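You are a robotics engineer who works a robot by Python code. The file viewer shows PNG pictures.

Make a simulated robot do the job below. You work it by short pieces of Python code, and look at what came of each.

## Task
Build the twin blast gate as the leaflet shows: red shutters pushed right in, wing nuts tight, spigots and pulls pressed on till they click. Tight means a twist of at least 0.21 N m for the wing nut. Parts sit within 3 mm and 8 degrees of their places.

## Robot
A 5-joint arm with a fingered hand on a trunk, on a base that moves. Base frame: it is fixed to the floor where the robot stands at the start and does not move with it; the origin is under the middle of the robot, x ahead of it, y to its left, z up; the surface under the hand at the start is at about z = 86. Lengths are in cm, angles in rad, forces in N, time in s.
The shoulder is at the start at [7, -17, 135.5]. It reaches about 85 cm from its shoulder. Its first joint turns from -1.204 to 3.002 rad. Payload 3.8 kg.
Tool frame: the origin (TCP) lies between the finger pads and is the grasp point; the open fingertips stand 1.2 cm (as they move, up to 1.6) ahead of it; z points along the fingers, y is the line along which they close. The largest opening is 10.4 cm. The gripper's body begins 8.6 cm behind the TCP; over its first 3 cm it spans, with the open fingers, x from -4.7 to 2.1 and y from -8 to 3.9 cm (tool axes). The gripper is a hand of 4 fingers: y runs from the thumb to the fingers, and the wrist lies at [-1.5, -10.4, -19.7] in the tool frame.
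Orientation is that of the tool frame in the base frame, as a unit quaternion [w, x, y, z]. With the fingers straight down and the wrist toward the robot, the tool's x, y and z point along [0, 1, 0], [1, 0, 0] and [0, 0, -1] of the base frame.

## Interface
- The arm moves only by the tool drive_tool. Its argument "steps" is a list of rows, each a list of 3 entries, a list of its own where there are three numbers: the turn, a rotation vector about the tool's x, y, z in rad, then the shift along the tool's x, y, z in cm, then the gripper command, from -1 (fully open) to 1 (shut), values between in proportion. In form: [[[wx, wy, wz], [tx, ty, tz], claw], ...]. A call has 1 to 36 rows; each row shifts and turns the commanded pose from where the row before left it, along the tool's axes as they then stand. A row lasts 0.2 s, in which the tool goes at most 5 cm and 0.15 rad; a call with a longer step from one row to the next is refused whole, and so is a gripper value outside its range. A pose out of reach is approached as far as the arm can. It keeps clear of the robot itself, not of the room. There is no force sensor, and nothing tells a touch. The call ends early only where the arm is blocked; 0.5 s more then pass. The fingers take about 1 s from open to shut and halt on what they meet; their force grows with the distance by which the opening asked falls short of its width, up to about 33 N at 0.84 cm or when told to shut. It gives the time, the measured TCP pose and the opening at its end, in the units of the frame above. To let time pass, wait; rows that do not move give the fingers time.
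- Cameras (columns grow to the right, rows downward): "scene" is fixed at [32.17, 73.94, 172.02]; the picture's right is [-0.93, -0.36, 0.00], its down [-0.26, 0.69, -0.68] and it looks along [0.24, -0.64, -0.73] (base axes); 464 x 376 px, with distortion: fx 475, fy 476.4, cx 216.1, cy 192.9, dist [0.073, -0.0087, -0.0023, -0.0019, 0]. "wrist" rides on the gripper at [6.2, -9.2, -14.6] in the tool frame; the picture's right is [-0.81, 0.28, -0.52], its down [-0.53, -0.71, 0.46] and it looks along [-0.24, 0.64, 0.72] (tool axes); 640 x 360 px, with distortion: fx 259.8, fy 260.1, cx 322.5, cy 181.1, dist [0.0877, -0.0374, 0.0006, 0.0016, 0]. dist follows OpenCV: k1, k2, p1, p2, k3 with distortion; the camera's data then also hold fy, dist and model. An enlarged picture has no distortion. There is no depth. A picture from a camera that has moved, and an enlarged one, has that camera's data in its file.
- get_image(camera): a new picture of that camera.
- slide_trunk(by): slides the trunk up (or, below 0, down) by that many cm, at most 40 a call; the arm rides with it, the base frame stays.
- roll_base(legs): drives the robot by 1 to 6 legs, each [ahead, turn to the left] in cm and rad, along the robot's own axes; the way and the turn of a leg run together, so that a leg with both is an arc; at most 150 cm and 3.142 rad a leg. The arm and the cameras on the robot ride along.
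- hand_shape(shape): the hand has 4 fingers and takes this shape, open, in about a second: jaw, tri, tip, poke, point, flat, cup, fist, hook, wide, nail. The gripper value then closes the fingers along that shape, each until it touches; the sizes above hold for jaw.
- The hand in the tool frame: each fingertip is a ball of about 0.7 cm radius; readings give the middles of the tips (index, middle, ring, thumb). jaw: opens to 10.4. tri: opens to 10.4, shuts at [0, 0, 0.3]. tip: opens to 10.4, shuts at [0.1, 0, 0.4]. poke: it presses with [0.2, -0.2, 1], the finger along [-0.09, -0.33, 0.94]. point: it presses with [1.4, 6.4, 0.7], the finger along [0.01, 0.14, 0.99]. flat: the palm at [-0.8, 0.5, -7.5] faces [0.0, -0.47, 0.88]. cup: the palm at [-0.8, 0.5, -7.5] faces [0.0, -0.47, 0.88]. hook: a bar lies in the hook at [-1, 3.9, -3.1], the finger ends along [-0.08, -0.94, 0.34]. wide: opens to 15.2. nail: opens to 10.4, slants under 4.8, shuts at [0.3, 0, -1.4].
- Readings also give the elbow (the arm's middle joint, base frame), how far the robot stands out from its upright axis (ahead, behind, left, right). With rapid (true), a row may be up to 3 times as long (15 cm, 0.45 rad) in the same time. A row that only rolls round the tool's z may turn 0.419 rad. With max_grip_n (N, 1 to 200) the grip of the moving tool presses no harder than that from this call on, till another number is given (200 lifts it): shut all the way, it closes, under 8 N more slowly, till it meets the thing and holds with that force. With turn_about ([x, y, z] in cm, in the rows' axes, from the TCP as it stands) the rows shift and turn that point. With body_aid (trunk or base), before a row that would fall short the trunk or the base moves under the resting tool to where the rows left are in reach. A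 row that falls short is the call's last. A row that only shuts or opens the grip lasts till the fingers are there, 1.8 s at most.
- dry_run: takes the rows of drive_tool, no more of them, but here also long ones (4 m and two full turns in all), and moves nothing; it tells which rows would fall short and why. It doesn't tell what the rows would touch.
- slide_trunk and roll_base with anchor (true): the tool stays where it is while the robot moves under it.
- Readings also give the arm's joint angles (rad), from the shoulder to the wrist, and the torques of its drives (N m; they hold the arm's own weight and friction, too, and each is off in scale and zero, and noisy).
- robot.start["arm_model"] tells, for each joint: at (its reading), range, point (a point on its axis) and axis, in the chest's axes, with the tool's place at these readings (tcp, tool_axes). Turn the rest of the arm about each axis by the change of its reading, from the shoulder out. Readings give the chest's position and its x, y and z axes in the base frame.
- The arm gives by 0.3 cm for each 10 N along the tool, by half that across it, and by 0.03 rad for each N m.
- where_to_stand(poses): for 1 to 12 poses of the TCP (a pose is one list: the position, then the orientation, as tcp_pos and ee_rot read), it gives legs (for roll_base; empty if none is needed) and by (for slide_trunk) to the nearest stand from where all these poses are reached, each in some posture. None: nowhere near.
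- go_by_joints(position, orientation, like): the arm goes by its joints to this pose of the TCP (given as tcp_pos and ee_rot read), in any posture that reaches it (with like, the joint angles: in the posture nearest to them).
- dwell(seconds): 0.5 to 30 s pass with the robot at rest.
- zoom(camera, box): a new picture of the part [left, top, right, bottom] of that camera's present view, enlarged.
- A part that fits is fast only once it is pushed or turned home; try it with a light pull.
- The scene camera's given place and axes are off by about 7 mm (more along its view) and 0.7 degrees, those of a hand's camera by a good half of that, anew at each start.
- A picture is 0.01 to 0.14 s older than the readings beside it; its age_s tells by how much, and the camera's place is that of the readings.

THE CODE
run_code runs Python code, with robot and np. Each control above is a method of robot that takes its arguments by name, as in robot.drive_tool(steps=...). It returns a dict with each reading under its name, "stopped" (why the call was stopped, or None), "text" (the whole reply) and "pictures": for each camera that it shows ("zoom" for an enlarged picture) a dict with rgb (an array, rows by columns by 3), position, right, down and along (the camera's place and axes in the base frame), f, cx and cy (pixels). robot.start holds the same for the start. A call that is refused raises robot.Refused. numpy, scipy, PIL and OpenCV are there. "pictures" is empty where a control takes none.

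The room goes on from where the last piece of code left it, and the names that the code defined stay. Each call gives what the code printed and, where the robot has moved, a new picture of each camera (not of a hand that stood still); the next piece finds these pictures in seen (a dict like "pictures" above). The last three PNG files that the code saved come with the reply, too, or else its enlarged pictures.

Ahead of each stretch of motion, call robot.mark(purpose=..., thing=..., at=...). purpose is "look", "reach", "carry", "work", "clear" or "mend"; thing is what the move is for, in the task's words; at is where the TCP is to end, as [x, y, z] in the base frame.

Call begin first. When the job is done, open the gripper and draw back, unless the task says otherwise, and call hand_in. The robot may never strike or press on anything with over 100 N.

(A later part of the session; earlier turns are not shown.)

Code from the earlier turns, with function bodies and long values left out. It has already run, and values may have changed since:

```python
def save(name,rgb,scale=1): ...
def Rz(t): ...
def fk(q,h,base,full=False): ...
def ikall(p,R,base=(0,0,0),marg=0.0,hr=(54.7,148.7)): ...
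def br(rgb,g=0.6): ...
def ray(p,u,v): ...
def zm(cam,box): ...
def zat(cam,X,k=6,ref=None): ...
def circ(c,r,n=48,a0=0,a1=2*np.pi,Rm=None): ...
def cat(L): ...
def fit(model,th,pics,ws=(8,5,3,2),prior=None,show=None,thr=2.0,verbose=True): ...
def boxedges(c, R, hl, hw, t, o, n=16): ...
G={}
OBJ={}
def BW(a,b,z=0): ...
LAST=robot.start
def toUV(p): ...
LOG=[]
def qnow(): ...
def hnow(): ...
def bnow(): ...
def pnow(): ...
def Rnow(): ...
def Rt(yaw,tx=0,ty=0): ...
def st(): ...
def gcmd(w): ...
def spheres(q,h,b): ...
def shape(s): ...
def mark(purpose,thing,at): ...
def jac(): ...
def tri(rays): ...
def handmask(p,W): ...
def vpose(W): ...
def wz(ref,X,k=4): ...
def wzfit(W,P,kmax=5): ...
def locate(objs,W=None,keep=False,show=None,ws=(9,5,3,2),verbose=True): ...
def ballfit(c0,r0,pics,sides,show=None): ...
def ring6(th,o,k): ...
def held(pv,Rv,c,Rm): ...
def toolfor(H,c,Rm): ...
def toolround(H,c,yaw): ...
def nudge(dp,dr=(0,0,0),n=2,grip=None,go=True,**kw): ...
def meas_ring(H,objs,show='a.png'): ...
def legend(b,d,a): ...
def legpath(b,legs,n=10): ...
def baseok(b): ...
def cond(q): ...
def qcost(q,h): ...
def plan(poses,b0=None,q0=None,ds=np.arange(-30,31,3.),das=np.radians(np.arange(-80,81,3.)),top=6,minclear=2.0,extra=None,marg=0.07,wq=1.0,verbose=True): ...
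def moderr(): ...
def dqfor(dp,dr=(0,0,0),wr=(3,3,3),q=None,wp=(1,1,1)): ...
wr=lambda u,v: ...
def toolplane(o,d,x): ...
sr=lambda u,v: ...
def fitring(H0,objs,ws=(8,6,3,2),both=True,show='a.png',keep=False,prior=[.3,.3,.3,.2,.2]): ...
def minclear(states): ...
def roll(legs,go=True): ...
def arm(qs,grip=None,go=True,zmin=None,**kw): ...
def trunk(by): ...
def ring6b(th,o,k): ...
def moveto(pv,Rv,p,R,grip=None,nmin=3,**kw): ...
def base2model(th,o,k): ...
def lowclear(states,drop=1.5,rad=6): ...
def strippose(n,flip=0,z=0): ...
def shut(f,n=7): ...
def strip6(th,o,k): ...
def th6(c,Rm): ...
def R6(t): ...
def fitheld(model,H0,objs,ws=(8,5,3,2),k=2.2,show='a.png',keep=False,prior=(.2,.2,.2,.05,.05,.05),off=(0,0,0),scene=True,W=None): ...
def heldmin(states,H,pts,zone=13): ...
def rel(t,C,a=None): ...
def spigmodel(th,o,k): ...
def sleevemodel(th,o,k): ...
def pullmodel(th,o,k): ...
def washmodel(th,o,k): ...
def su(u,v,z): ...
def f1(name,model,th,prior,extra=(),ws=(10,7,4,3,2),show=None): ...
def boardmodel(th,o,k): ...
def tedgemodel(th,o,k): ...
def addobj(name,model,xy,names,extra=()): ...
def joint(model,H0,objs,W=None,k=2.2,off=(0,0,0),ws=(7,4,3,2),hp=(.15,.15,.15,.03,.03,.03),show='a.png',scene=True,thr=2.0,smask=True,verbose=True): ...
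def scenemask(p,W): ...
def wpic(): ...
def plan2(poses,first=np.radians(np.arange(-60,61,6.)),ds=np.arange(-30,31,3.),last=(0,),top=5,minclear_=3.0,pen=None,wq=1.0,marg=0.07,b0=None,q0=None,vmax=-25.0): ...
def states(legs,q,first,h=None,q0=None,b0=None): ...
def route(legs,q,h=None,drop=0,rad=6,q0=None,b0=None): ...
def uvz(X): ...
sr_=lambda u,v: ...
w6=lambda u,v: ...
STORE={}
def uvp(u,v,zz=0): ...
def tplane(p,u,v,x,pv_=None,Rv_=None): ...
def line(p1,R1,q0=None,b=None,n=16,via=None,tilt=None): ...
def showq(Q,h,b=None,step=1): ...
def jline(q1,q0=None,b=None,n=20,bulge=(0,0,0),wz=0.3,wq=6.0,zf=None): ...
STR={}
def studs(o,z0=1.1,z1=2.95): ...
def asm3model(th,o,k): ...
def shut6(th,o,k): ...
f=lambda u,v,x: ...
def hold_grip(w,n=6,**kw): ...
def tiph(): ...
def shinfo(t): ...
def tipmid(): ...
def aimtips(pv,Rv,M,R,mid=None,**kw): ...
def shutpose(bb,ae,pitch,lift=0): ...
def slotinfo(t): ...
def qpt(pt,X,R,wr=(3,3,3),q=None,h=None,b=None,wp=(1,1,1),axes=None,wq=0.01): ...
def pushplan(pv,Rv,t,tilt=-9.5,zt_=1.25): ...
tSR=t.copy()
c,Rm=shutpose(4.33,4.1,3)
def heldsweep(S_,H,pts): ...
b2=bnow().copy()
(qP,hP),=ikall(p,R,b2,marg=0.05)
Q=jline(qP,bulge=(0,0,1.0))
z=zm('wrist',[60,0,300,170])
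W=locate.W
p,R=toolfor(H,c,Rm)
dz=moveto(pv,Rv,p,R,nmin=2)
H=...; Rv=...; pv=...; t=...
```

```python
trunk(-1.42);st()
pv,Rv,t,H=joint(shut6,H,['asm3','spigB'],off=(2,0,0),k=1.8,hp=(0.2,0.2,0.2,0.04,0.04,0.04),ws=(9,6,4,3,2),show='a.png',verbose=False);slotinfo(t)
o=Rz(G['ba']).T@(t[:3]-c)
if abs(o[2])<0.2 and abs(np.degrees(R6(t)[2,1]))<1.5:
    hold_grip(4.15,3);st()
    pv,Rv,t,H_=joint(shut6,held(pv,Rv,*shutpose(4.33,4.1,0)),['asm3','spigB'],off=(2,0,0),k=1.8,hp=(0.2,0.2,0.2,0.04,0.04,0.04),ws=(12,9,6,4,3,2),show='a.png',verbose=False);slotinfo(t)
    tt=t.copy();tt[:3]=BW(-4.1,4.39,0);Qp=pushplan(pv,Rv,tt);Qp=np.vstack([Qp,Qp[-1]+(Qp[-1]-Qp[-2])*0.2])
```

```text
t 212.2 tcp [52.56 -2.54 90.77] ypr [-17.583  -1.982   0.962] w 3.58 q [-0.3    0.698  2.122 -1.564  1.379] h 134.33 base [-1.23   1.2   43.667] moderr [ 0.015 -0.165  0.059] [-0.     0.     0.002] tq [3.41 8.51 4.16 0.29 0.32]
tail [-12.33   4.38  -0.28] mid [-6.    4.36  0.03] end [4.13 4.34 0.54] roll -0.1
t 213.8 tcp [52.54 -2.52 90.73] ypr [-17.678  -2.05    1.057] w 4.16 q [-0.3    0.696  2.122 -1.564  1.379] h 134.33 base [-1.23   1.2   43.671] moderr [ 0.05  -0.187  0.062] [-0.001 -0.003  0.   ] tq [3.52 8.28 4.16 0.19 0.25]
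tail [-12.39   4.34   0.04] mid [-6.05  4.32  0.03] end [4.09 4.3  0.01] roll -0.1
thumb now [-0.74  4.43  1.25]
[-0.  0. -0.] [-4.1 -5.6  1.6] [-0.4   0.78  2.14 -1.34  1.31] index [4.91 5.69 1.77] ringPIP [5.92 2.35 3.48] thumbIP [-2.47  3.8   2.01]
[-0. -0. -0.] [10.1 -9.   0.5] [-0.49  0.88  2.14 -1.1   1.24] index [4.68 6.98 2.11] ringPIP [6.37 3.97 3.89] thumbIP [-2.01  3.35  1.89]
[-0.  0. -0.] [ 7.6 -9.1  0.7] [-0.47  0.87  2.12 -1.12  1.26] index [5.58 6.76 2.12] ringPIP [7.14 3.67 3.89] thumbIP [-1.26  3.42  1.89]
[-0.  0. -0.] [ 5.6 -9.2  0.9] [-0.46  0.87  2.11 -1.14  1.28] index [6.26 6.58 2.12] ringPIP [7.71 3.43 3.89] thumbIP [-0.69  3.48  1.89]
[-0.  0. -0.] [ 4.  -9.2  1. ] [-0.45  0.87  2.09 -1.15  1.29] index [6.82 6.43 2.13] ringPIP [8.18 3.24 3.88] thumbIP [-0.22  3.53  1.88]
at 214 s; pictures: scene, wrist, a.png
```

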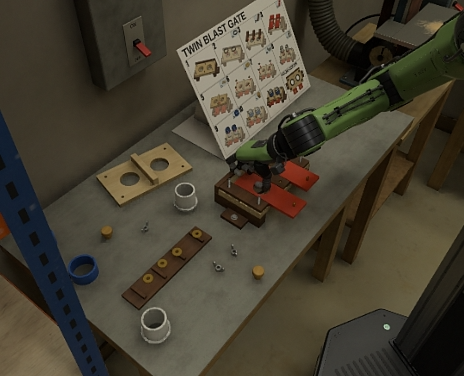

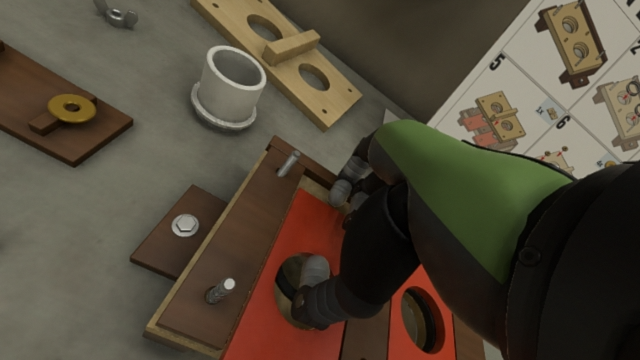

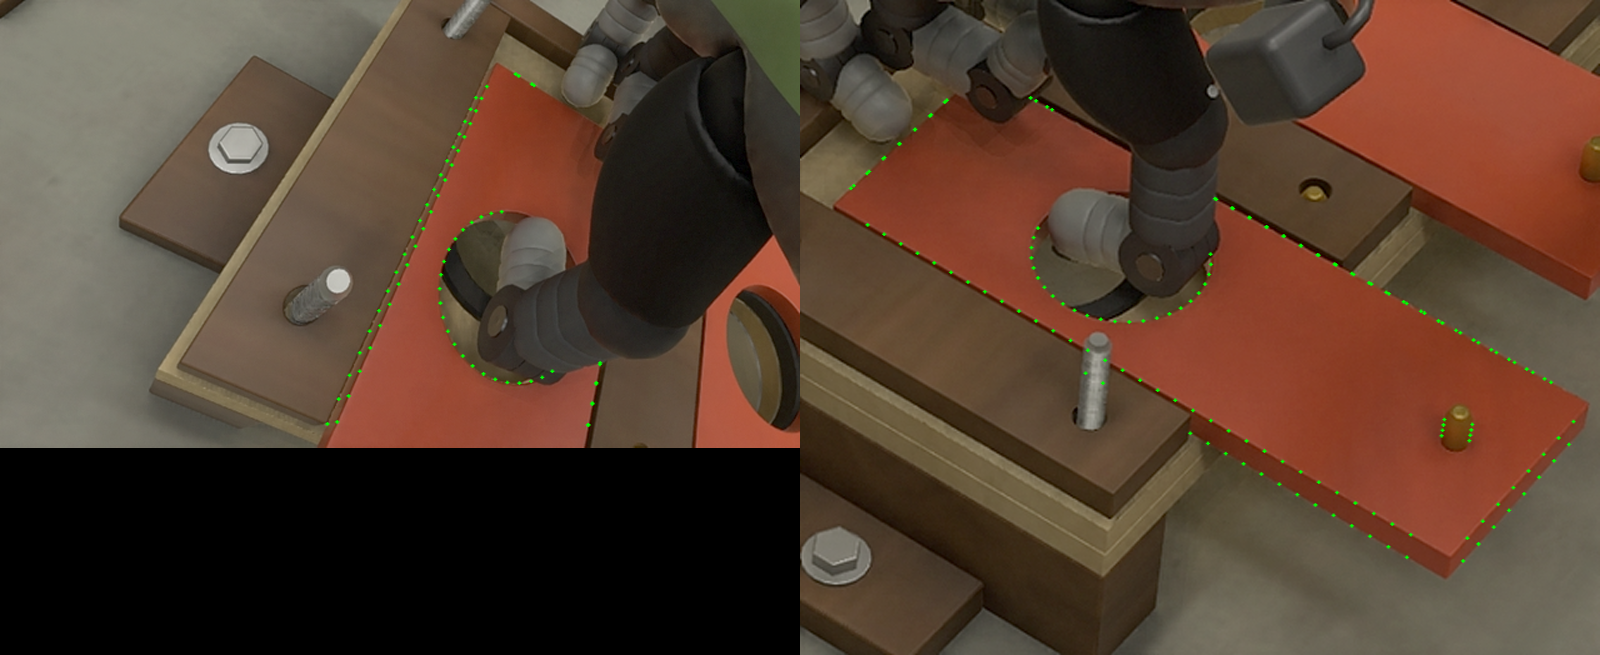

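```python
Qp=pushplan(pv,Rv,tt,tilt=-8.4,zt_=1.25);Qp=np.vstack([Qp,Qp[-1]+(Qp[-1]-Qp[-2])*0.2])
mark('work','red shutter',fk(Qp[-1],hnow(),bnow())[0])
arm(Qp,vmax=0.7,wmax=0.1);st()
pv,Rv,t,H_=joint(shut6,held(pnow(),Rnow(),*shutpose(4.35,6.0,0)),['asm3','spigB'],off=(2,0,0),k=1.8,hp=(0.3,0.3,0.2,0.04,0.04,0.04),ws=(14,9,6,4,3,2),show='a.png');slotinfo(t)
z=zat('scene',BW(0,2,1),4);save('b.png',br(z['rgb']),2)
```

```text
thumb now [-0.74  4.43  1.25]
[-0.  0. -0.] [-6.2 -5.1  1.6] [-0.39  0.76  2.14 -1.37  1.32] index [4.95 5.49 1.72] ringPIP [5.86 2.12 3.43] thumbIP [-2.48  3.87  2.03]
[-0.  0. -0.] [ 5.6 -8.1  1. ] [-0.46  0.85  2.14 -1.17  1.26] index [4.88 6.59 2.02] ringPIP [6.37 3.45 3.77] thumbIP [-2.07  3.48  1.92]
[-0.  0. -0.] [ 3.  -8.2  1.2] [-0.44  0.84  2.12 -1.2   1.28] index [5.76 6.35 2.03] ringPIP [7.11 3.14 3.77] thumbIP [-1.32  3.56  1.92]
[-0.  0. -0.] [ 1.  -8.2  1.3] [-0.43  0.84  2.11 -1.21  1.3 ] index [6.43 6.16 2.03] ringPIP [7.66 2.91 3.77] thumbIP [-0.75  3.63  1.92]
[-0.  0. -0.] [-0.7 -8.3  1.3] [-0.41  0.84  2.09 -1.23  1.31] index [6.98 6.01 2.03] ringPIP [8.11 2.71 3.76] thumbIP [-0.27  3.68  1.92]
t 216.1 tcp [54.98 -2.21 91.08] ypr [-0.967 -8.099  1.041] w 4.25 q [-0.408  0.833  2.093 -1.243  1.304] h 134.33 base [-1.28   1.22  43.671] moderr [-0.026  0.107  0.097] [ 0.002  0.    -0.   ] tq [ 3.91 11.03  3.69  0.15  0.28]
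hand [55.064 -2.377 91.061] [-0.843 -8.097  1.083] adj [-0.159  0.645  2.056  0.133  0.065 -0.077] | hold [ 1.138 -6.553 -0.71 ] moved [ 0.046 -0.057 -0.04 ] [ 0.082 -0.102  0.159]
  fit [('asm3', 121, 0.46), ('spigB', 125, 0.36)] [(84, 0.38), (153, 0.15)]
tail [-10.42   4.23   0.02] mid [-4.08  4.23  0.02] end [6.06 4.22 0.  ] roll -0.1
at 216 s; pictures: scene, wrist, a.png, b.png
```

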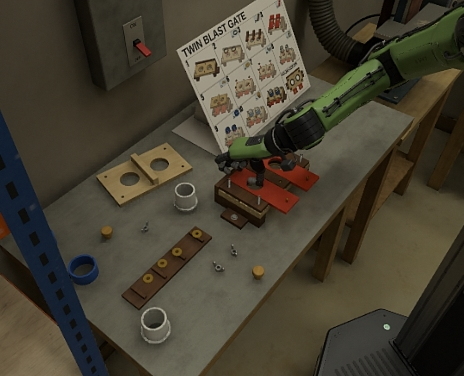

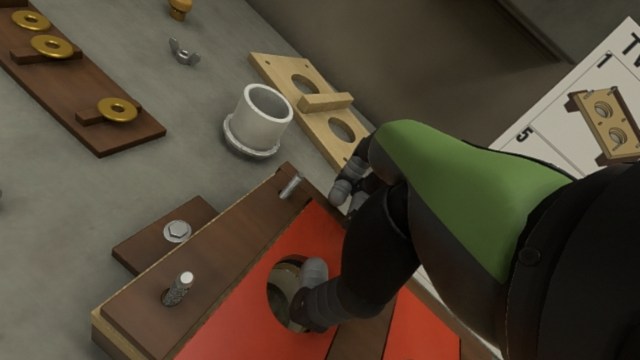

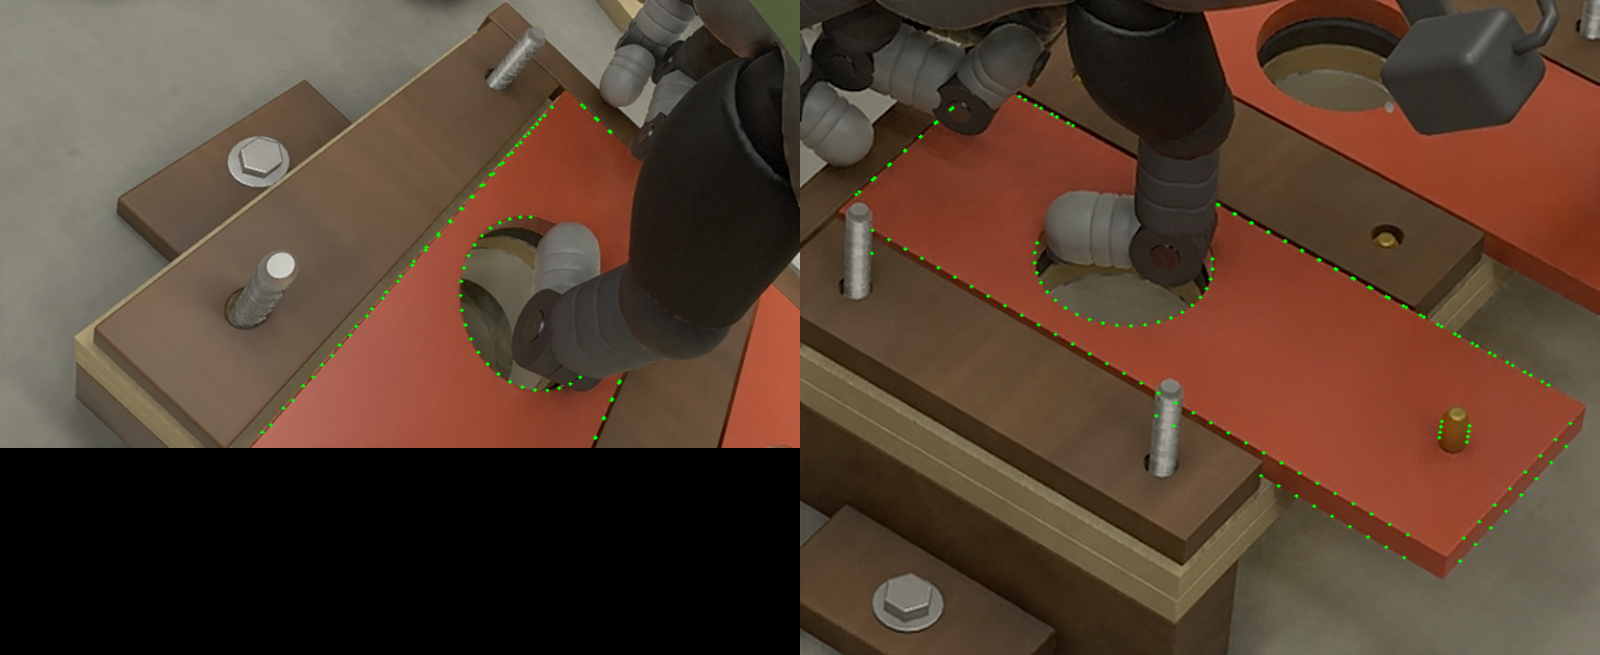

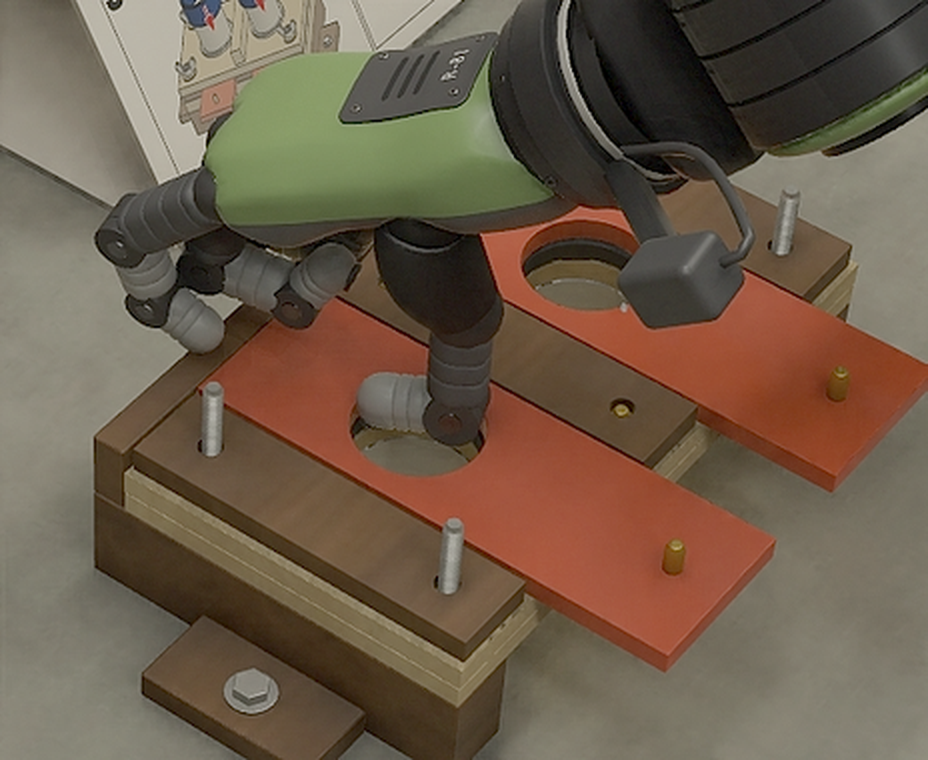

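```python
tSL=t.copy();OBJ['shutL']=(lambda th,o,k:shut6(tSL,o,k),['bx','by','bz'])
STORE['coverS2']=zat('scene',np.r_[79.3,0.1,G['zt']+1],4)
save('a.png',br(STORE['cover2']['rgb']),2);save('b.png',br(STORE['cover3']['rgb']),2);save('c.png',br(STORE['coverS2']['rgb']),2)
```

```text
at 216 s; pictures: a.png, b.png, c.png
```

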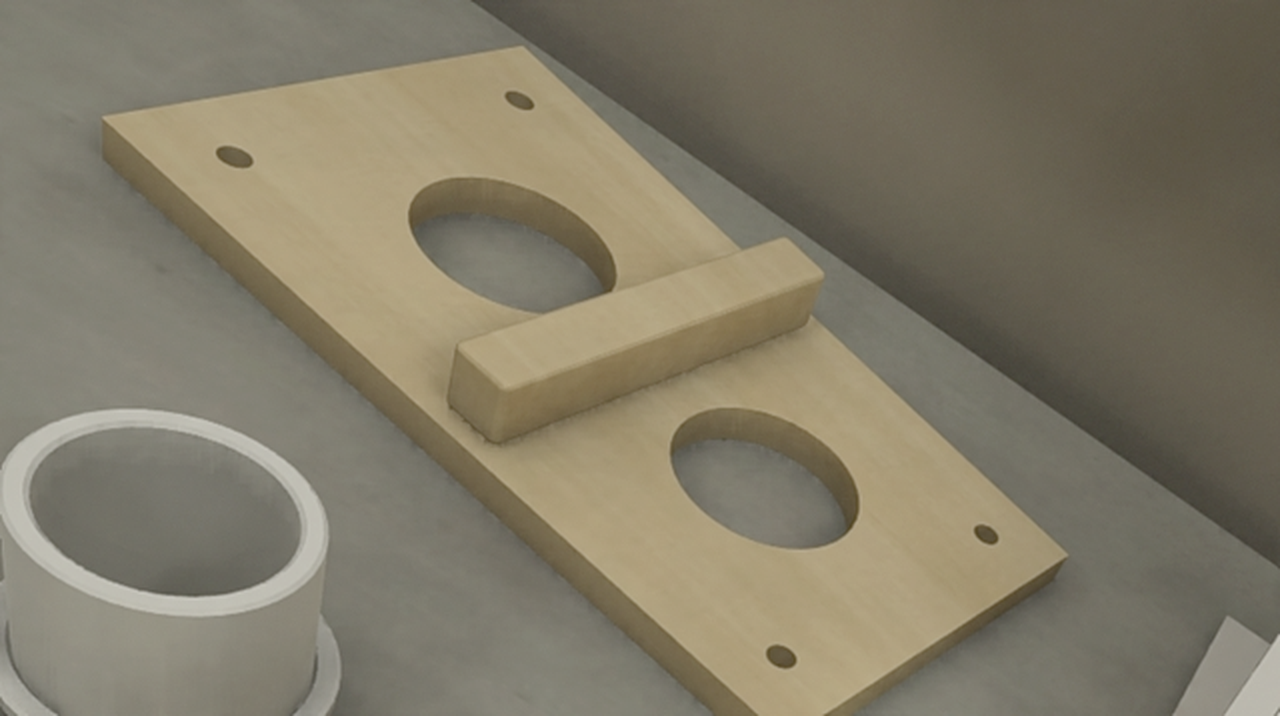

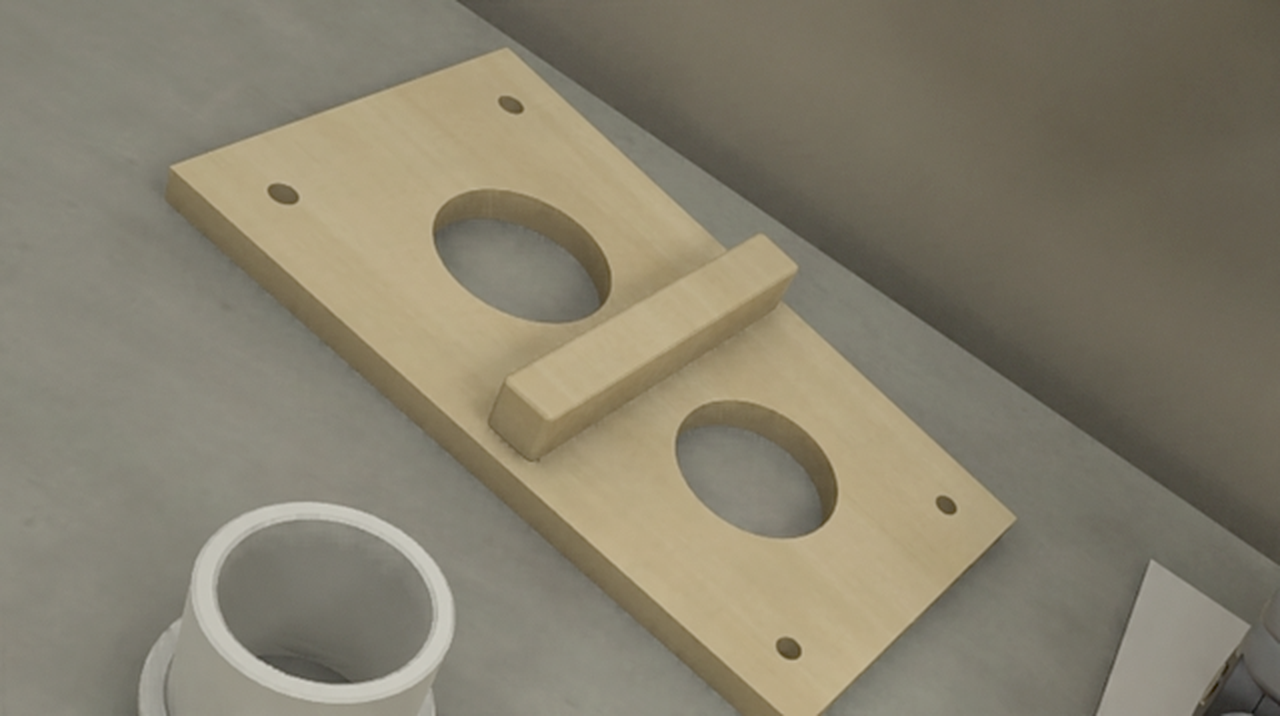

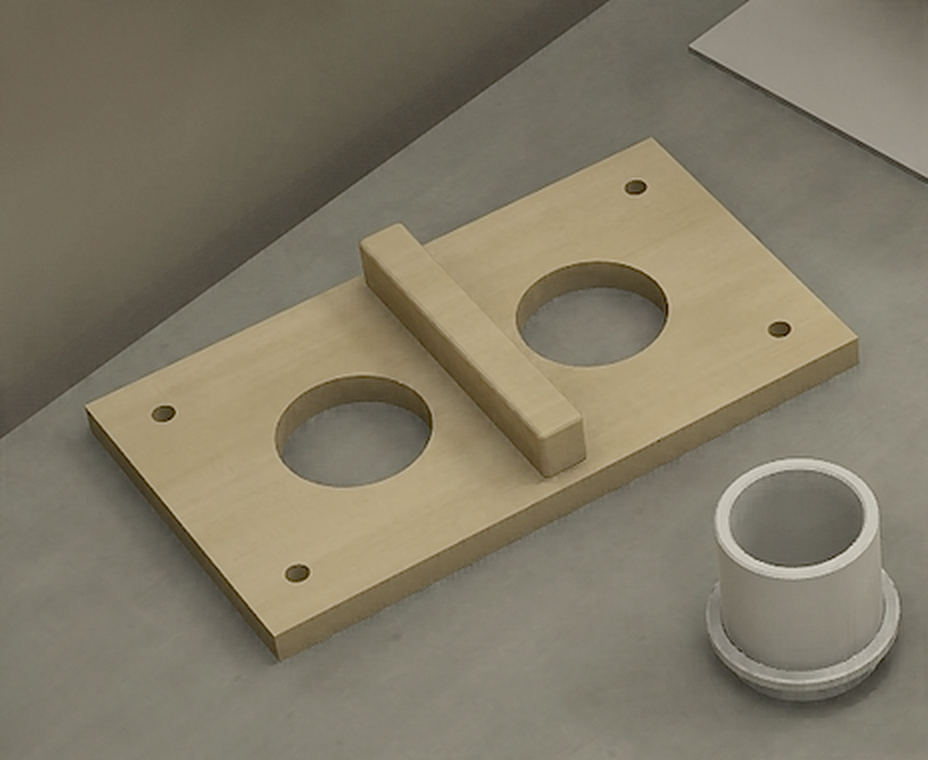

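```python
Sx,Wb=STORE['coverS2'],STORE['cover3']
def tri2(p1,uv1,p2,uv2,s1=2,s2=2):
    r=tri([ray(p1,(uv1[0]-0.5)/s1,(uv1[1]-0.5)/s1),ray(p2,(uv2[0]-0.5)/s2,(uv2[1]-0.5)/s2)])
    return r[0] if isinstance(r,tuple) else r
F={'cFL':((275,636),(170,166)),'cBL':((85,406),(507,47)),'cBR':((652,138),(1016,519)),'hFL':((297,573),(283,194)),'hBL':((163,413),(511,105)),'hBR':((636,187),(946,505)),'hFR':((779,329),(788,648)),'bFL':((540,438),(505,378)),'bFR':((583,417),(549,421)),'bBL':((359,242),(762,233)),'bBR':((400,223),(798,268))}
P={k:tri2(Sx,a,Wb,b) for k,(a,b) in F.items()}
cc=np.mean([P[k] for k in('hFL','hBL','hBR','hFR')],0);d=(P['hFL']+P['hBL']-P['hFR']-P['hBR']);ang=np.arctan2(d[1],d[0])-np.pi/2
print(cc,np.degrees(ang),toUV(cc))
for k,v in P.items(): print(k,(Rz(ang).T@(v-np.r_[cc[:2],G['zt']])).round(2))
```

```text
[79.027 -0.256 87.108] -32.18946124129792 [25.967 43.534]
cFL [-6.03 10.46  1.23]
cBL [ 5.96 10.5   1.23]
cBR [  5.99 -10.48   1.2 ]
hFL [-4.21  8.69  1.2 ]
hBL [4.21 8.7  1.21]
hBR [ 4.18 -8.7   1.27]
hFR [-4.18 -8.7   1.22]
bFL [-5.41  0.73  3.09]
bFR [-5.47 -0.77  3.1 ]
bBL [5.45 0.73 3.12]
bBR [ 5.41 -0.74  3.14]
at 216 s; pictures: none, as the robot has not moved
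```

```python
CV=dict(hw=6.0,hl=10.5,t=1.21,rh=2.43,rs=0.37,bl=5.47,bw=0.76,bh=1.92)
def cover_edges(c,R,o,d):
    top=c+R@[0,0,d['t']];L=boxedges(top,R,d['hw'],d['hl'],d['t'],o,n=20)
    L+=[circ(top+R@[0,s*4.354,0],d['rh'],44,Rm=R) for s in(1,-1)]+[circ(top+R@[a*4.2,s*8.707,0],d['rs'],16,Rm=R) for s in(1,-1) for a in(1,-1)]
    return L
def cover6(th,o,k): return cat(cover_edges(np.array(th[:3]),R6(th),o,CV))
def coverfull(th,o,k):
    d=dict(CV);d.update(hw=th[3],hl=th[4],t=th[5],rh=th[6],rs=th[7]);return cat(cover_edges(np.r_[th[:2],G['zt']],Rz(th[2]),o,d))
out=fit(coverfull,np.r_[cc[:2],ang,6,10.5,1.21,2.43,0.37],[Sx,Wb,STORE['cover2']],ws=(7,4,3,2),prior=[.3,.3,.05,.2,.2,.1,.2,.1],show='a.png')
tc=out[0] if isinstance(out,tuple) else out;print(tc)
CV.update(hw=tc[3],hl=tc[4],t=tc[5],rh=tc[6],rs=tc[7]);tC=np.r_[tc[:2],G['zt'],0,0,tc[2]]
OBJ['cover']=(lambda th,o,k:cover6(tC,o,k),['bx','by','bz'])
yC=np.degrees(tc[2])+90
pC=np.r_[tc[:2],G['zt']+CV['t']+1.4]
for yy,ty in((yC,0),(yC,-15),(yC,15),(yC-180,0)):
    print(yy,ty,minclear([(q,h,b) for q,h,b in []]) if False else '');r_=plan2([(pC,Rt(yy,0,ty))],first=np.radians(np.arange(-30,45,6.)),ds=np.arange(-9,25,3.),last=(0,0.3,-0.3),top=3,minclear_=-3)
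```

```text
fit [79.032 -0.241 -0.559  5.998 10.494  1.242  2.423  0.35 ] n 1025 med 0.23 inl 0.97
[79.032 -0.241 -0.559  5.998 10.494  1.242  2.423  0.35 ]
57.971336207109886 0 
c 3.48 [(15, 0)] pose 0 [58.  0.  0.] [-0.908  1.778  1.293  0.43   1.58 ] h 125.8 uv [ 16. -26.] hd 44 cond [1.  3.4] clear -2.2 lever
c 3.72 [(0, 6), (15, 0)] pose 0 [58.  0.  0.] [-0.925  1.627  1.147  0.511  1.511] h 128.7 uv [ 16. -28.] hd 50 cond [0.8 3.5] clear -2.2 lever
c 3.72 [(12, 0)] pose 0 [58.  0.  0.] [-0.895  1.862  1.257  0.47   1.664] h 122.7 uv [ 13. -28.] hd 44 cond [1.1 3.7] clear -2.2 lever
57.971336207109886 -15 
c 2.79 [(3, 17)] pose 0 [ 58.   0. -15.] [-0.926  1.607  1.105  0.227  1.489] h 128.4 uv [  5. -32.] hd 61 cond [0.8 3.7] clear 2.7 lever
c 2.82 [(15, 0)] pose 0 [ 58.   0. -15.] [-0.891  1.722  1.495  0.024  1.366] h 128.4 uv [ 16. -26.] hd 44 cond [0.8 3.2] clear 2.7 lever
c 2.82 [(6, 17)] pose 0 [ 58.   0. -15.] [-0.904  1.515  1.122  0.21   1.394] h 131.0 uv [  8. -31.] hd 61 cond [0.8 3.5] clear 2.7 lever
57.971336207109886 15 
-122.02866379289011 0 
c 6.60 [(0, -12), (15, 17)] pose 0 [-122.    0.    0.] [ 0.813  0.682  0.257 -1.676  2.338] h 136.1 uv [ 15. -25.] hd 49 cond [1.6 5.9] clear 0.6 wall
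c 6.66 [(0, 18), (21, -17)] pose 0 [-122.    0.    0.] [ 0.766  0.691  0.255 -1.604  2.273] h 137.7 uv [ 22. -27.] hd 44 cond [1.4 5.3] clear 0.6 wall
c 7.23 [(0, 6), (15, 0)] pose 0 [-122.    0.    0.] [ 0.836  0.749  0.279 -1.722  2.28 ] h 132.8 uv [ 16. -28.] hd 50 cond [1.9 6.9] clear 0.6 wall
at 216 s; pictures: a.png
```

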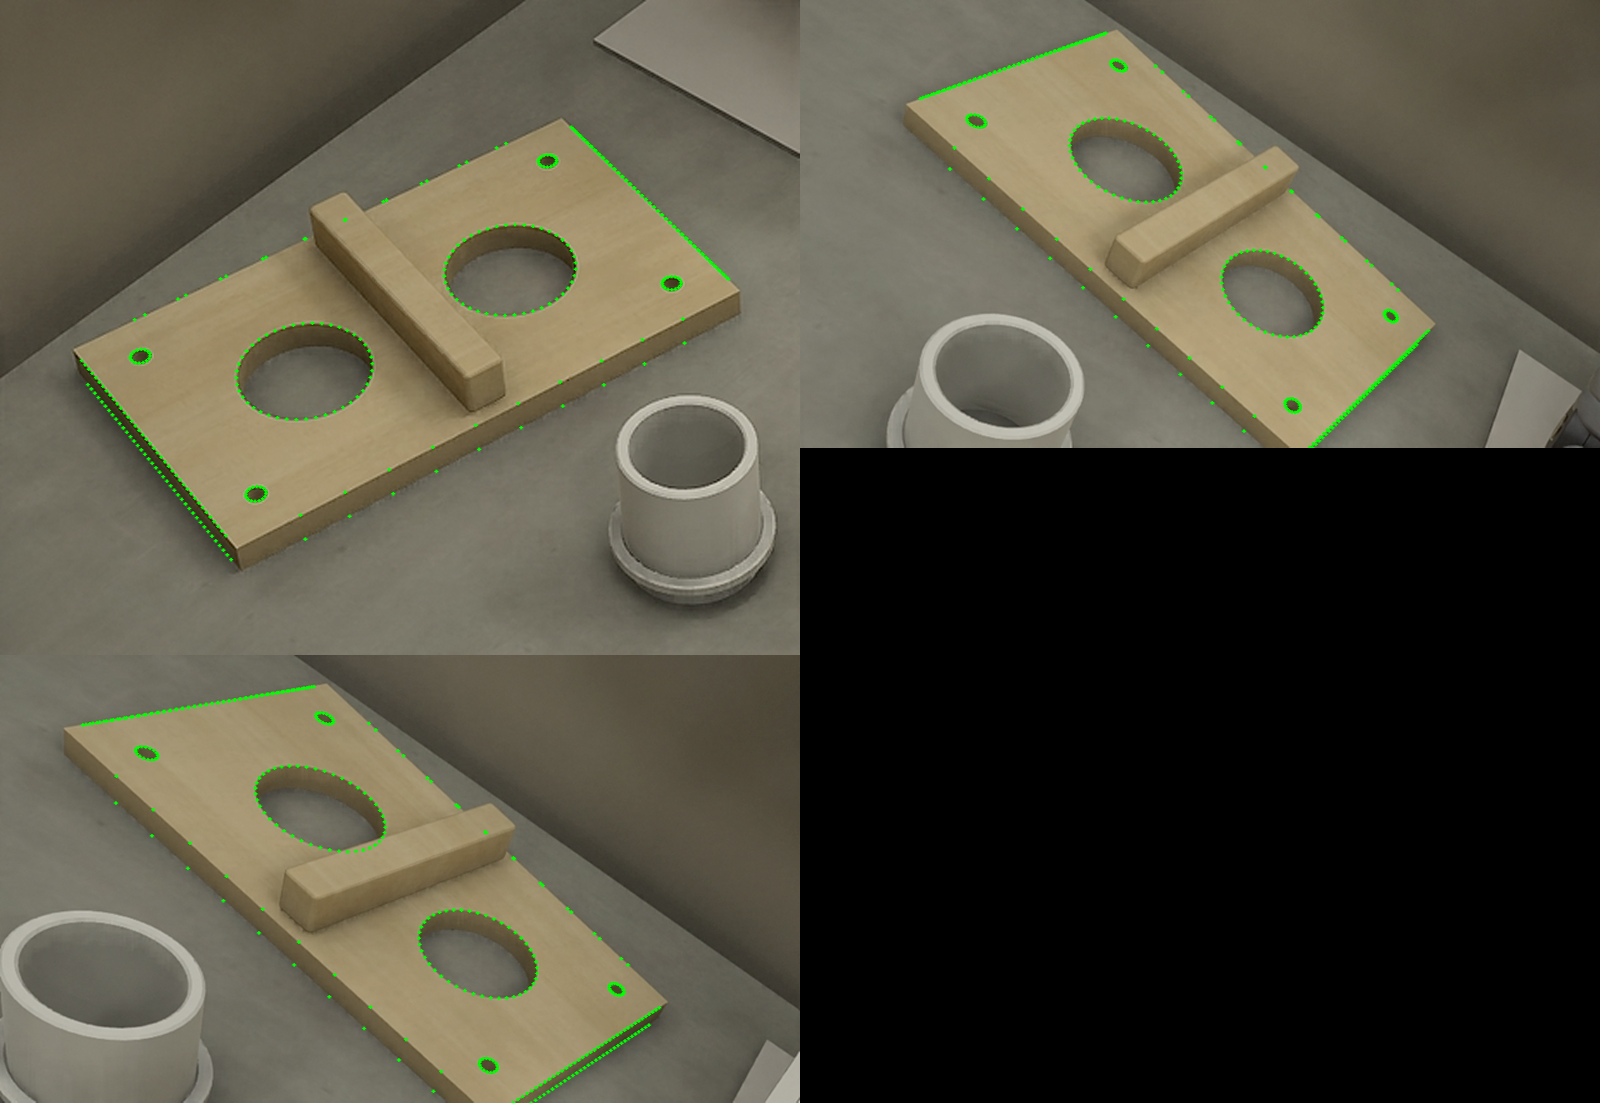

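```python
def cover_edges(c,R,o,d):
    top=c+R@[0,0,d['t']];L=boxedges(top,R@Rz(np.pi/2),d['hl'],d['hw'],d['t'],o,n=22)
    L+=[circ(top+R@[0,s*4.354,0],d['rh'],44,Rm=R) for s in(1,-1)]+[circ(top+R@[a*4.2,s*8.707,0],d['rs'],16,Rm=R) for s in(1,-1) for a in(1,-1)]
    return L
CV['t']=1.22
sp=spheres(qnow(),hnow(),bnow());print(type(sp),len(sp));
p0,R0=fk(qnow(),hnow(),bnow())
try:
    for s in zip(*sp): print((R0.T@(s[0]-p0)).round(1),round(float(s[1]),1),end='; ')
except Exception as e: print(sp)
print()
for ty in(-15,-20,-25,-30):
    print('ty',ty);r_=plan2([(pC,Rt(yC,0,ty))],first=np.radians(np.arange(-30,45,6.)),ds=np.arange(-9,25,3.),top=3,minclear_=-3)
    for o in r_[:3]: print('    ',[('%.1f'%minclear([(o[4],o[5]+dz,o[6])])[0],minclear([(o[4],o[5]+dz,o[6])])[1]) for dz in(0,3,6,10)])
```

```text
<class 'tuple'> 2
[ 19.4 -39.6 -14.9] 4.6; [ 15.6 -40.4 -19.1] 4.6; [ 25.  -38.2 -12.9] 3.3; [  9.9 -33.7 -19.1] 3.0; [ 11.3 -41.2 -23.9] 6.0; [ 18.8 -39.2  -8.7] 2.0; [ 27.3 -37.8  -8.6] 2.6; [  9.9 -48.  -25.7] 5.5; [  8.5 -54.7 -27.5] 5.5; [  7.1 -61.5 -29.3] 5.5; [  5.7 -68.2 -31.1] 7.0; [ -0.4 -61.4 -37.6] 6.5; [ -6.5 -54.5 -44.1] 6.5; 
ty -15
c 2.82 [(15, 0)] pose 0 [ 58.   0. -15.] [-0.891  1.722  1.495  0.024  1.366] h 128.4 uv [ 16. -26.] hd 44 cond [0.8 3.2] clear 2.7 lever
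c 2.84 [(12, 0)] pose 0 [ 58.   0. -15.] [-0.896  1.824  1.465  0.052  1.468] h 125.8 uv [ 13. -28.] hd 44 cond [0.9 3.3] clear 2.7 lever
c 2.93 [(9, 0)] pose 0 [ 58.   0. -15.] [-0.902  1.922  1.42   0.096  1.567] h 123.1 uv [ 10. -29.] hd 44 cond [0.9 3.5] clear 2.7 lever
     [('3.0', 'leaflet'), ('3.1', 'lever'), ('2.7', 'lever'), ('2.3', 'lever')]
     [('3.0', 'leaflet'), ('3.1', 'lever'), ('2.7', 'lever'), ('2.3', 'lever')]
     [('3.0', 'leaflet'), ('3.1', 'lever'), ('2.7', 'lever'), ('2.3', 'lever')]
ty -20
c 2.60 [(0, 18)] pose 0 [ 58.   0. -20.] [-0.941  1.663  1.133  0.12   1.505] h 127.0 uv [  3. -33.] hd 62 cond [0.8 3.8] clear 4.0 lever
c 2.63 [(12, 0)] pose 0 [ 58.   0. -20.] [-0.885  1.807  1.531 -0.08   1.398] h 126.0 uv [ 13. -28.] hd 44 cond [0.8 3.3] clear 4.0 lever
c 2.64 [(9, 0)] pose 0 [ 58.   0. -20.] [-0.898  1.915  1.487 -0.039  1.506] h 123.5 uv [ 10. -29.] hd 44 cond [0.8 3.4] clear 4.0 lever
     [('4.1', 'leaflet'), ('4.8', 'lever'), ('4.4', 'lever'), ('3.6', 'lever')]
     [('4.1', 'leaflet'), ('4.8', 'lever'), ('4.4', 'lever'), ('3.6', 'lever')]
     [('4.1', 'leaflet'), ('4.8', 'lever'), ('4.4', 'lever'), ('3.6', 'lever')]
ty -25
c 2.45 [(9, 0)] pose 0 [ 58.   0. -25.] [-0.89   1.906  1.551 -0.17   1.443] h 123.5 uv [ 10. -29.] hd 44 cond [0.8 3.5] clear 5.1 leaflet
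c 2.45 [(12, 0)] pose 0 [ 58.   0. -25.] [-0.866  1.787  1.595 -0.207  1.323] h 125.9 uv [ 13. -28.] hd 44 cond [0.8 3.5] clear 5.1 leaflet
c 2.45 [(0, 18)] pose 0 [ 58.   0. -25.] [-0.927  1.647  1.201 -0.017  1.433] h 127.5 uv [  3. -33.] hd 62 cond [0.8 3.8] clear 5.1 leaflet
     [('5.1', 'leaflet'), ('6.2', 'leaflet'), ('6.0', 'lever'), ('4.8', 'lever')]
     [('5.1', 'leaflet'), ('6.2', 'leaflet'), ('6.0', 'lever'), ('4.8', 'lever')]
     [('5.1', 'leaflet'), ('6.2', 'leaflet'), ('6.0', 'lever'), ('4.8', 'lever')]
ty -30
c 2.32 [(0, 12)] pose 0 [ 58.  -0. -30.] [-0.948  1.826  1.334 -0.161  1.479] h 124.2 uv [  3. -33.] hd 56 cond [0.7 3.9] clear 6.1 leaflet
c 2.33 [(0, 18)] pose 0 [ 58.  -0. -30.] [-0.904  1.626  1.266 -0.148  1.352] h 127.7 uv [  3. -33.] hd 62 cond [0.8 4. ] clear 6.1 leaflet
c 2.33 [(12, 0)] pose 0 [ 58.  -0. -30.] [-0.84   1.761  1.656 -0.331  1.239] h 125.4 uv [ 13. -28.] hd 44 cond [0.8 4. ] clear 6.1 leaflet
     [('6.1', 'leaflet'), ('7.2', 'leaflet'), ('7.4', 'lever'), ('6.1', 'lever')]
     [('6.1', 'leaflet'), ('7.2', 'leaflet'), ('7.4', 'lever'), ('6.1', 'lever')]
     [('6.1', 'leaflet'), ('7.2', 'leaflet'), ('7.4', 'lever'), ('6.1', 'lever')]
at 216 s; pictures: none, as the robot has not moved
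```

```python
for r in LOG:
    if r.get('shape')=='tri': print(r['grip_width'],r['fingertips'])
pPl=BW(0,0,G['s_t']+CV['t']+1.7)
for hd in range(30,70,4):
    b=bnow().copy();b[2]=np.radians(hd);s='%d '%hd
    for nm,p_,R_ in(('pick',pC,Rt(yC,0,-20)),('place',pPl,Rt(72,0,-20))):
        s+=nm+': '+' '.join('%s h%.0f c%.1f'%(q.round(2),h,cond(q)[0]) for q,h in ikall(p_,R_,b,marg=0.05))+' | '
    print(s)
```

```text
10.19 [[0.8, 5.71, 0.3], [-0.83, 5.85, 0.46], [-2.46, -0.73, -5.09], [-0.07, -5.92, 0.22]]
7.32 [[0.96, 4.32, 0.43], [-0.82, 4.33, 0.42], [-2.45, -0.72, -5.52], [-0.03, -4.51, 0.28]]
7.32 [[0.96, 4.32, 0.43], [-0.82, 4.33, 0.42], [-2.45, -0.72, -5.52], [-0.03, -4.51, 0.28]]
7.32 [[0.96, 4.32, 0.43], [-0.82, 4.33, 0.42], [-2.45, -0.72, -5.52], [-0.03, -4.51, 0.28]]
7.32 [[0.96, 4.32, 0.43], [-0.82, 4.33, 0.42], [-2.45, -0.72, -5.52], [-0.03, -4.51, 0.28]]
7.32 [[0.96, 4.32, 0.43], [-0.82, 4.33, 0.42], [-2.45, -0.72, -5.52], [-0.03, -4.51, 0.28]]
7.3 [[0.96, 4.32, 0.43], [-0.94, 4.41, 0.25], [-2.45, -0.72, -5.52], [-0.03, -4.51, 0.28]]
6.15 [[0.95, 3.37, 0.38], [-0.96, 4.11, 0.45], [-2.45, -0.72, -5.52], [0.05, -3.84, 0.26]]
1.62 [[0.91, 0.69, 0.44], [-0.75, 1.74, 0.46], [-2.45, -0.72, -5.52], [0.02, -1.88, 0.29]]
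6.8 [[0.92, 3.99, 0.4], [-0.79, 4.15, 0.39], [-2.45, -0.72, -5.52], [-0.06, -4.17, 0.27]]
6.8 [[0.93, 4.1, 0.46], [-0.79, 4.15, 0.39], [-2.45, -0.72, -5.52], [-0.06, -4.17, 0.27]]
4.09 [[0.82, 2.57, 0.39], [-0.89, 2.52, 0.4], [-2.49, -0.68, -5.55], [-0.02, -3.12, 0.26]]
6.59 [[0.9, 3.88, 0.38], [-0.77, 4.0, 0.38], [-2.52, -0.74, -5.46], [-0.03, -4.17, 0.33]]
6.62 [[0.83, 4.01, 0.41], [-0.77, 4.0, 0.38], [-2.52, -0.74, -5.46], [-0.03, -4.17, 0.33]]
4.39 [[0.75, 2.74, 0.36], [-0.94, 2.74, 0.43], [-2.48, -0.74, -5.55], [0.0, -3.22, 0.26]]
3.49 [[0.85, 2.19, 0.43], [-0.9, 2.52, 0.51], [-2.46, -0.41, -6.51], [0.02, -2.54, 0.35]]
3.48 [[0.85, 2.19, 0.43], [-0.9, 2.52, 0.51], [-2.46, -0.41, -6.51], [0.02, -2.54, 0.35]]
3.48 [[0.85, 2.19, 0.43], [-0.9, 2.52, 0.51], [-2.46, -0.41, -6.51], [0.02, -2.54, 0.35]]
3.48 [[0.85, 2.19, 0.43], [-0.9, 2.52, 0.51], [-2.46, -0.41, -6.51], [0.02, -2.54, 0.35]]
3.48 [[0.85, 2.19, 0.43], [-0.9, 2.52, 0.51], [-2.46, -0.41, -6.51], [0.02, -2.54, 0.35]]
3.48 [[0.85, 2.19, 0.43], [-0.9, 2.52, 0.51], [-2.46, -0.41, -6.51], [0.02, -2.54, 0.35]]
3.48 [[0.8, 2.09, 0.43], [-0.89, 2.52, 0.31], [-2.46, -0.41, -6.51], [0.02, -2.54, 0.35]]
7.14 [[0.91, 4.11, 0.48], [-0.94, 4.59, 0.2], [-2.47, -0.7, -5.56], [0.03, -4.32, 0.19]]
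6.92 [[0.91, 4.11, 0.48], [-0.9, 4.21, 0.42], [-2.47, -0.7, -5.56], [0.03, -4.32, 0.19]]
6.92 [[0.91, 4.11, 0.48], [-0.9, 4.21, 0.42], [-2.47, -0.7, -5.56], [0.03, -4.32, 0.19]]
6.92 [[0.91, 4.11, 0.48], [-0.9, 4.21, 0.42], [-2.47, -0.7, -5.56], [0.03, -4.32, 0.19]]
6.93 [[0.91, 4.11, 0.48], [-0.9, 4.21, 0.42], [-2.47, -0.7, -5.56], [0.03, -4.32, 0.19]]
6.93 [[0.91, 4.11, 0.48], [-0.9, 4.21, 0.42], [-2.47, -0.7, -5.56], [0.03, -4.32, 0.19]]
6.18 [[0.92, 3.68, 0.33], [-0.85, 3.93, 0.4], [-2.47, -0.64, -5.42], [-0.04, -3.88, 0.31]]
4.68 [[0.91, 3.13, 0.38], [-0.84, 2.9, 0.39], [-2.47, -0.64, -5.42], [-0.02, -3.14, 0.26]]
0.78 [[0.84, 1.18, 0.51], [-0.86, 0.91, 0.46], [-2.54, -0.63, -5.64], [-0.09, -1.33, 0.31]]
30 pick:  | place: [-0.81  1.85  2.26 -0.48  1.07] h130 c0.8 | 
34 pick: [-0.86  2.5   1.18  0.38  1.96] h104 c2.1 | place: [-0.85  1.66  2.21 -0.48  0.93] h133 c0.8 | 
38 pick: [-0.9   2.37  1.23  0.27  1.88] h110 c1.4 | place: [-0.87  1.47  2.14 -0.45  0.8 ] h137 c0.9 | 
42 pick: [-0.93  2.25  1.25  0.2   1.82] h114 c1.2 | place: [-0.87  1.29  2.05 -0.41  0.68] h140 c1.0 | 
46 pick: [-0.95  2.13  1.25  0.15  1.75] h117 c1.0 | place: [-0.86  1.13  1.93 -0.34  0.56] h144 c1.1 | 
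50 pick: [-0.96  2.01  1.24  0.12  1.69] h120 c0.9 | place: [-0.83  0.97  1.79 -0.26  0.46] h148 c1.1 | 
54 pick: [-0.96  1.89  1.21  0.11  1.62] h123 c0.8 | place:  | 
58 pick: [-0.95  1.77  1.18  0.11  1.56] h125 c0.8 | place:  | 
62 pick: [-0.94  1.65  1.13  0.12  1.5 ] h127 c0.8 | place:  | 
66 pick: [-0.92  1.54  1.06  0.14  1.44] h129 c0.9 | place:  |
at 216 s; pictures: none, as the robot has not moved
```

```python
Rc=Rt(yC,0,-20);TM=np.array([0.02,0,0.36])
Mc=np.r_[tC[:2],G['zt']+CV['t']+1.38];pC=Mc-Rc@TM
b1=bnow().copy();b1[2]=np.radians(62);legs=[(0,b1[2]-bnow()[2])]
pre=pC+Rz(tC[5])@[-3,0,0];(q1,h1),=ikall(pre,Rc,b1,marg=0.05);(q2,h2),=ikall(pC,Rc,b1,marg=0.05);print(q1,h1,q2,h2)
hh=hnow()+4.0
Q=jline(q1,b=b1);showq(Q,hh,b1,2)
S1=[(qnow(),hh,b) for b in legpath(bnow(),legs,8)];print(minclear(S1),lowclear(S1,0),[toUV(fk(*s)[0]).round(0).tolist() for s in S1])
print([minclear([(q1,h,b1)]) for h in np.linspace(hh,h1+3,4)])
```

```text
[-0.933  1.635  1.254 -0.004  1.48 ] 129.41237992225695 [-0.939  1.653  1.133  0.117  1.499] 127.60350730050703
[32.8 15.5] z 8.9 [20. -9. -0.] [-0.44  0.88  2.07 -1.19  1.31] 27.2 leaflet
[32.2 18.1] z 8.6 [ 24. -11.  -3.] [-0.49  0.97  2.01 -1.07  1.33] 25.0 leaflet
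[31.6 20.8] z 8.4 [ 29. -11.  -6.] [-0.54  1.06  1.94 -0.95  1.35] 22.9 leaflet
[30.9 23.4] z 8.2 [ 34. -11.  -9.] [-0.6   1.15  1.87 -0.83  1.36] 20.8 leaflet
[30.3 26.1] z 8.2 [ 38. -11. -11.] [-0.65  1.24  1.79 -0.7   1.38] 18.8 leaflet
[29.7 28.8] z 8.3 [ 43. -10. -13.] [-0.7   1.32  1.7  -0.57  1.4 ] 16.9 leaflet
[29.1 31.4] z 8.6 [ 47.  -8. -15.] [-0.75  1.39  1.61 -0.44  1.42] 15.2 leaflet
[28.4 34. ] z 9.2 [ 50.  -6. -16.] [-0.8   1.46  1.51 -0.31  1.44] 13.7 leaflet
[27.7 36.6] z 10.1 [ 54.  -4. -17.] [-0.85  1.53  1.41 -0.18  1.46] 11.0 lever
[27.1 39.2] z 11.2 [ 57.  -2. -19.] [-0.9   1.6   1.31 -0.06  1.47] 8.1 lever
(np.float64(10.622183550512567), 'leaflet') (0.8, 'asm') [[17.0, 21.0], [19.0, 21.0], [22.0, 20.0], [24.0, 19.0], [26.0, 18.0], [29.0, 17.0], [31.0, 15.0], [33.0, 14.0]]
[(np.float64(6.747421859395244), 'lever'), (np.float64(7.196238986203889), 'lever'), (np.float64(7.397090449705171), 'lever'), (np.float64(7.638936866142641), 'lever')]
at 216 s; pictures: none, as the robot has not moved
```

```python
mark('clear','red shutter',pnow()+[0,0,5.5])
q,ep,er=dqfor(Rz(G['ba'])@[-0.4,0.0,0.1],wr=(3,3,3));arm(q,nmin=1)
trunk(5.5)
mark('reach','cover plate',pC)
roll([(0,np.radians(62)-bnow()[2])]);shape('tri');st()
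(q1,h1),=ikall(pre,Rc,bnow(),marg=0.05);Q=jline(q1);arm(Q,grip=gcmd(4.5));st();print(h1)
pv,Rv=locate(['cover','spigB'],show='a.png');print(pv-pnow())
z=zat('scene',pnow()+[0,0,8],2);save('b.png',br(z['rgb']),2)
```

```text
t 220.5 tcp [52.97 15.58 96.58] ypr [17.38  -8.041  1.069] w 9.43 q [-0.414  0.834  2.105 -1.248  1.309] h 139.86 base [-1.19   1.23  62.074] moderr [-0.025 -0.066 -0.056] [-0.001 -0.001 -0.003] tq [3.17 9.29 4.19 0.25 0.28]
Traceback (most recent call last):
  File "code183", line 6, in <module>
    (q1,h1),=ikall(pre,Rc,bnow(),marg=0.05);Q=jline(q1);arm(Q,grip=gcmd(4.5));st();print(h1)
                                                        ~~~^^^^^^^^^^^^^^^^^^
  File "code72", line 26, in arm
    assert min(zs)>=(min(zs[0],zs[-1])-1.0 if zmin is None else zmin),('arm dips',min(zs),zs[0],zs[-1])
           ^^^^^^^^^^^^^^^^^^^^^^^^^^^^^^^^^^^^^^^^^^^^^^^^^^^^^^^^^^
AssertionError: ('arm dips', np.float64(95.55041076455748), np.float64(96.63624061262924), np.float64(99.15534114106127))
at 221 s; pictures: scene, wrist
```

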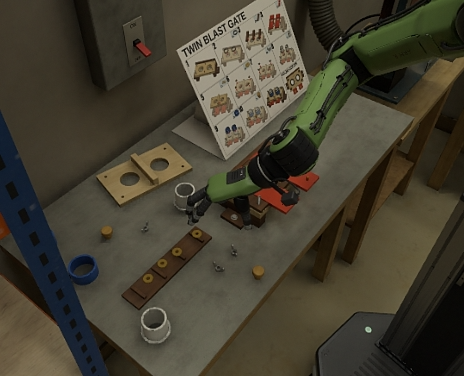

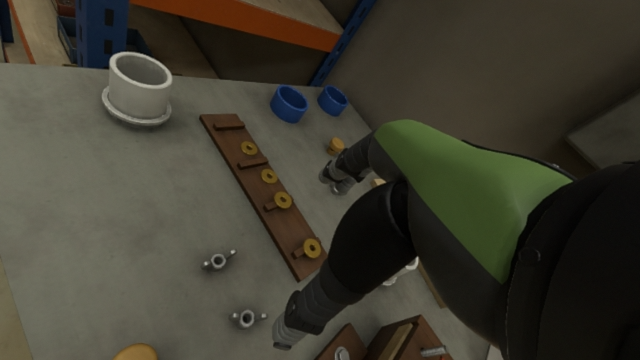

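```python
pv,Rv=locate(['board','spigF','pull2'],show='c.png');W=locate.W;zt=G['zt']
for nm,X,k in(('nut2d',(49.9,14.7,0.8),6),('nut3d',(51.6,19.9,0.8),6),('w1d',(59.2,13.6,1.5),6),('w2d',(61.3,19.7,1.5),6),('w3d',(63.2,23.2,1),6),('w4d',(64.4,27.7,1),6),('slv1d',(77.6,30.7,1.6),6),('slv2d',(87,27,1.6),6)):
    STORE[nm]=wz(W,np.array(X)+[0,0,zt],k)
Q=jline(q1);arm(Q,grip=gcmd(4.5),zmin=95);st();print(h1)
pv,Rv=locate(['cover','spigB'],show='a.png');print(pv-pnow())
z=zat('scene',pnow()+[0,0,8],2);save('b.png',br(z['rgb']),2)
```

```text
vis [52.99  15.585 96.651] [17.619 -8.001  1.226] adj [-0.37  -0.005  0.744 -0.012  0.052 -0.007] n [('board', 177), ('spigF', 120), ('pull2', 20)] med 0.26 inl 0.96
t 223.2 tcp [76.28  1.4  99.05] ypr [ 58.204  -0.173 -19.952] w 4.52 q [-0.925  1.625  1.257 -0.003  1.468] h 139.85 base [-1.17   1.2   62.082] moderr [-0.091 -0.097 -0.113] [-0.001 -0.001 -0.001] tq [ 5.37 10.97 -1.99 -0.3   0.29]
129.53588855313163
vis [76.272  1.416 99.111] [ 58.243  -0.243 -19.79 ] adj [-0.498 -0.546  1.886 -0.052  0.057  0.03 ] n [('cover', 298), ('spigB', 113)] med 0.16 inl 0.97
[-0.008  0.016  0.061]
at 223 s; pictures: scene, wrist, c.png, a.png, b.png
```

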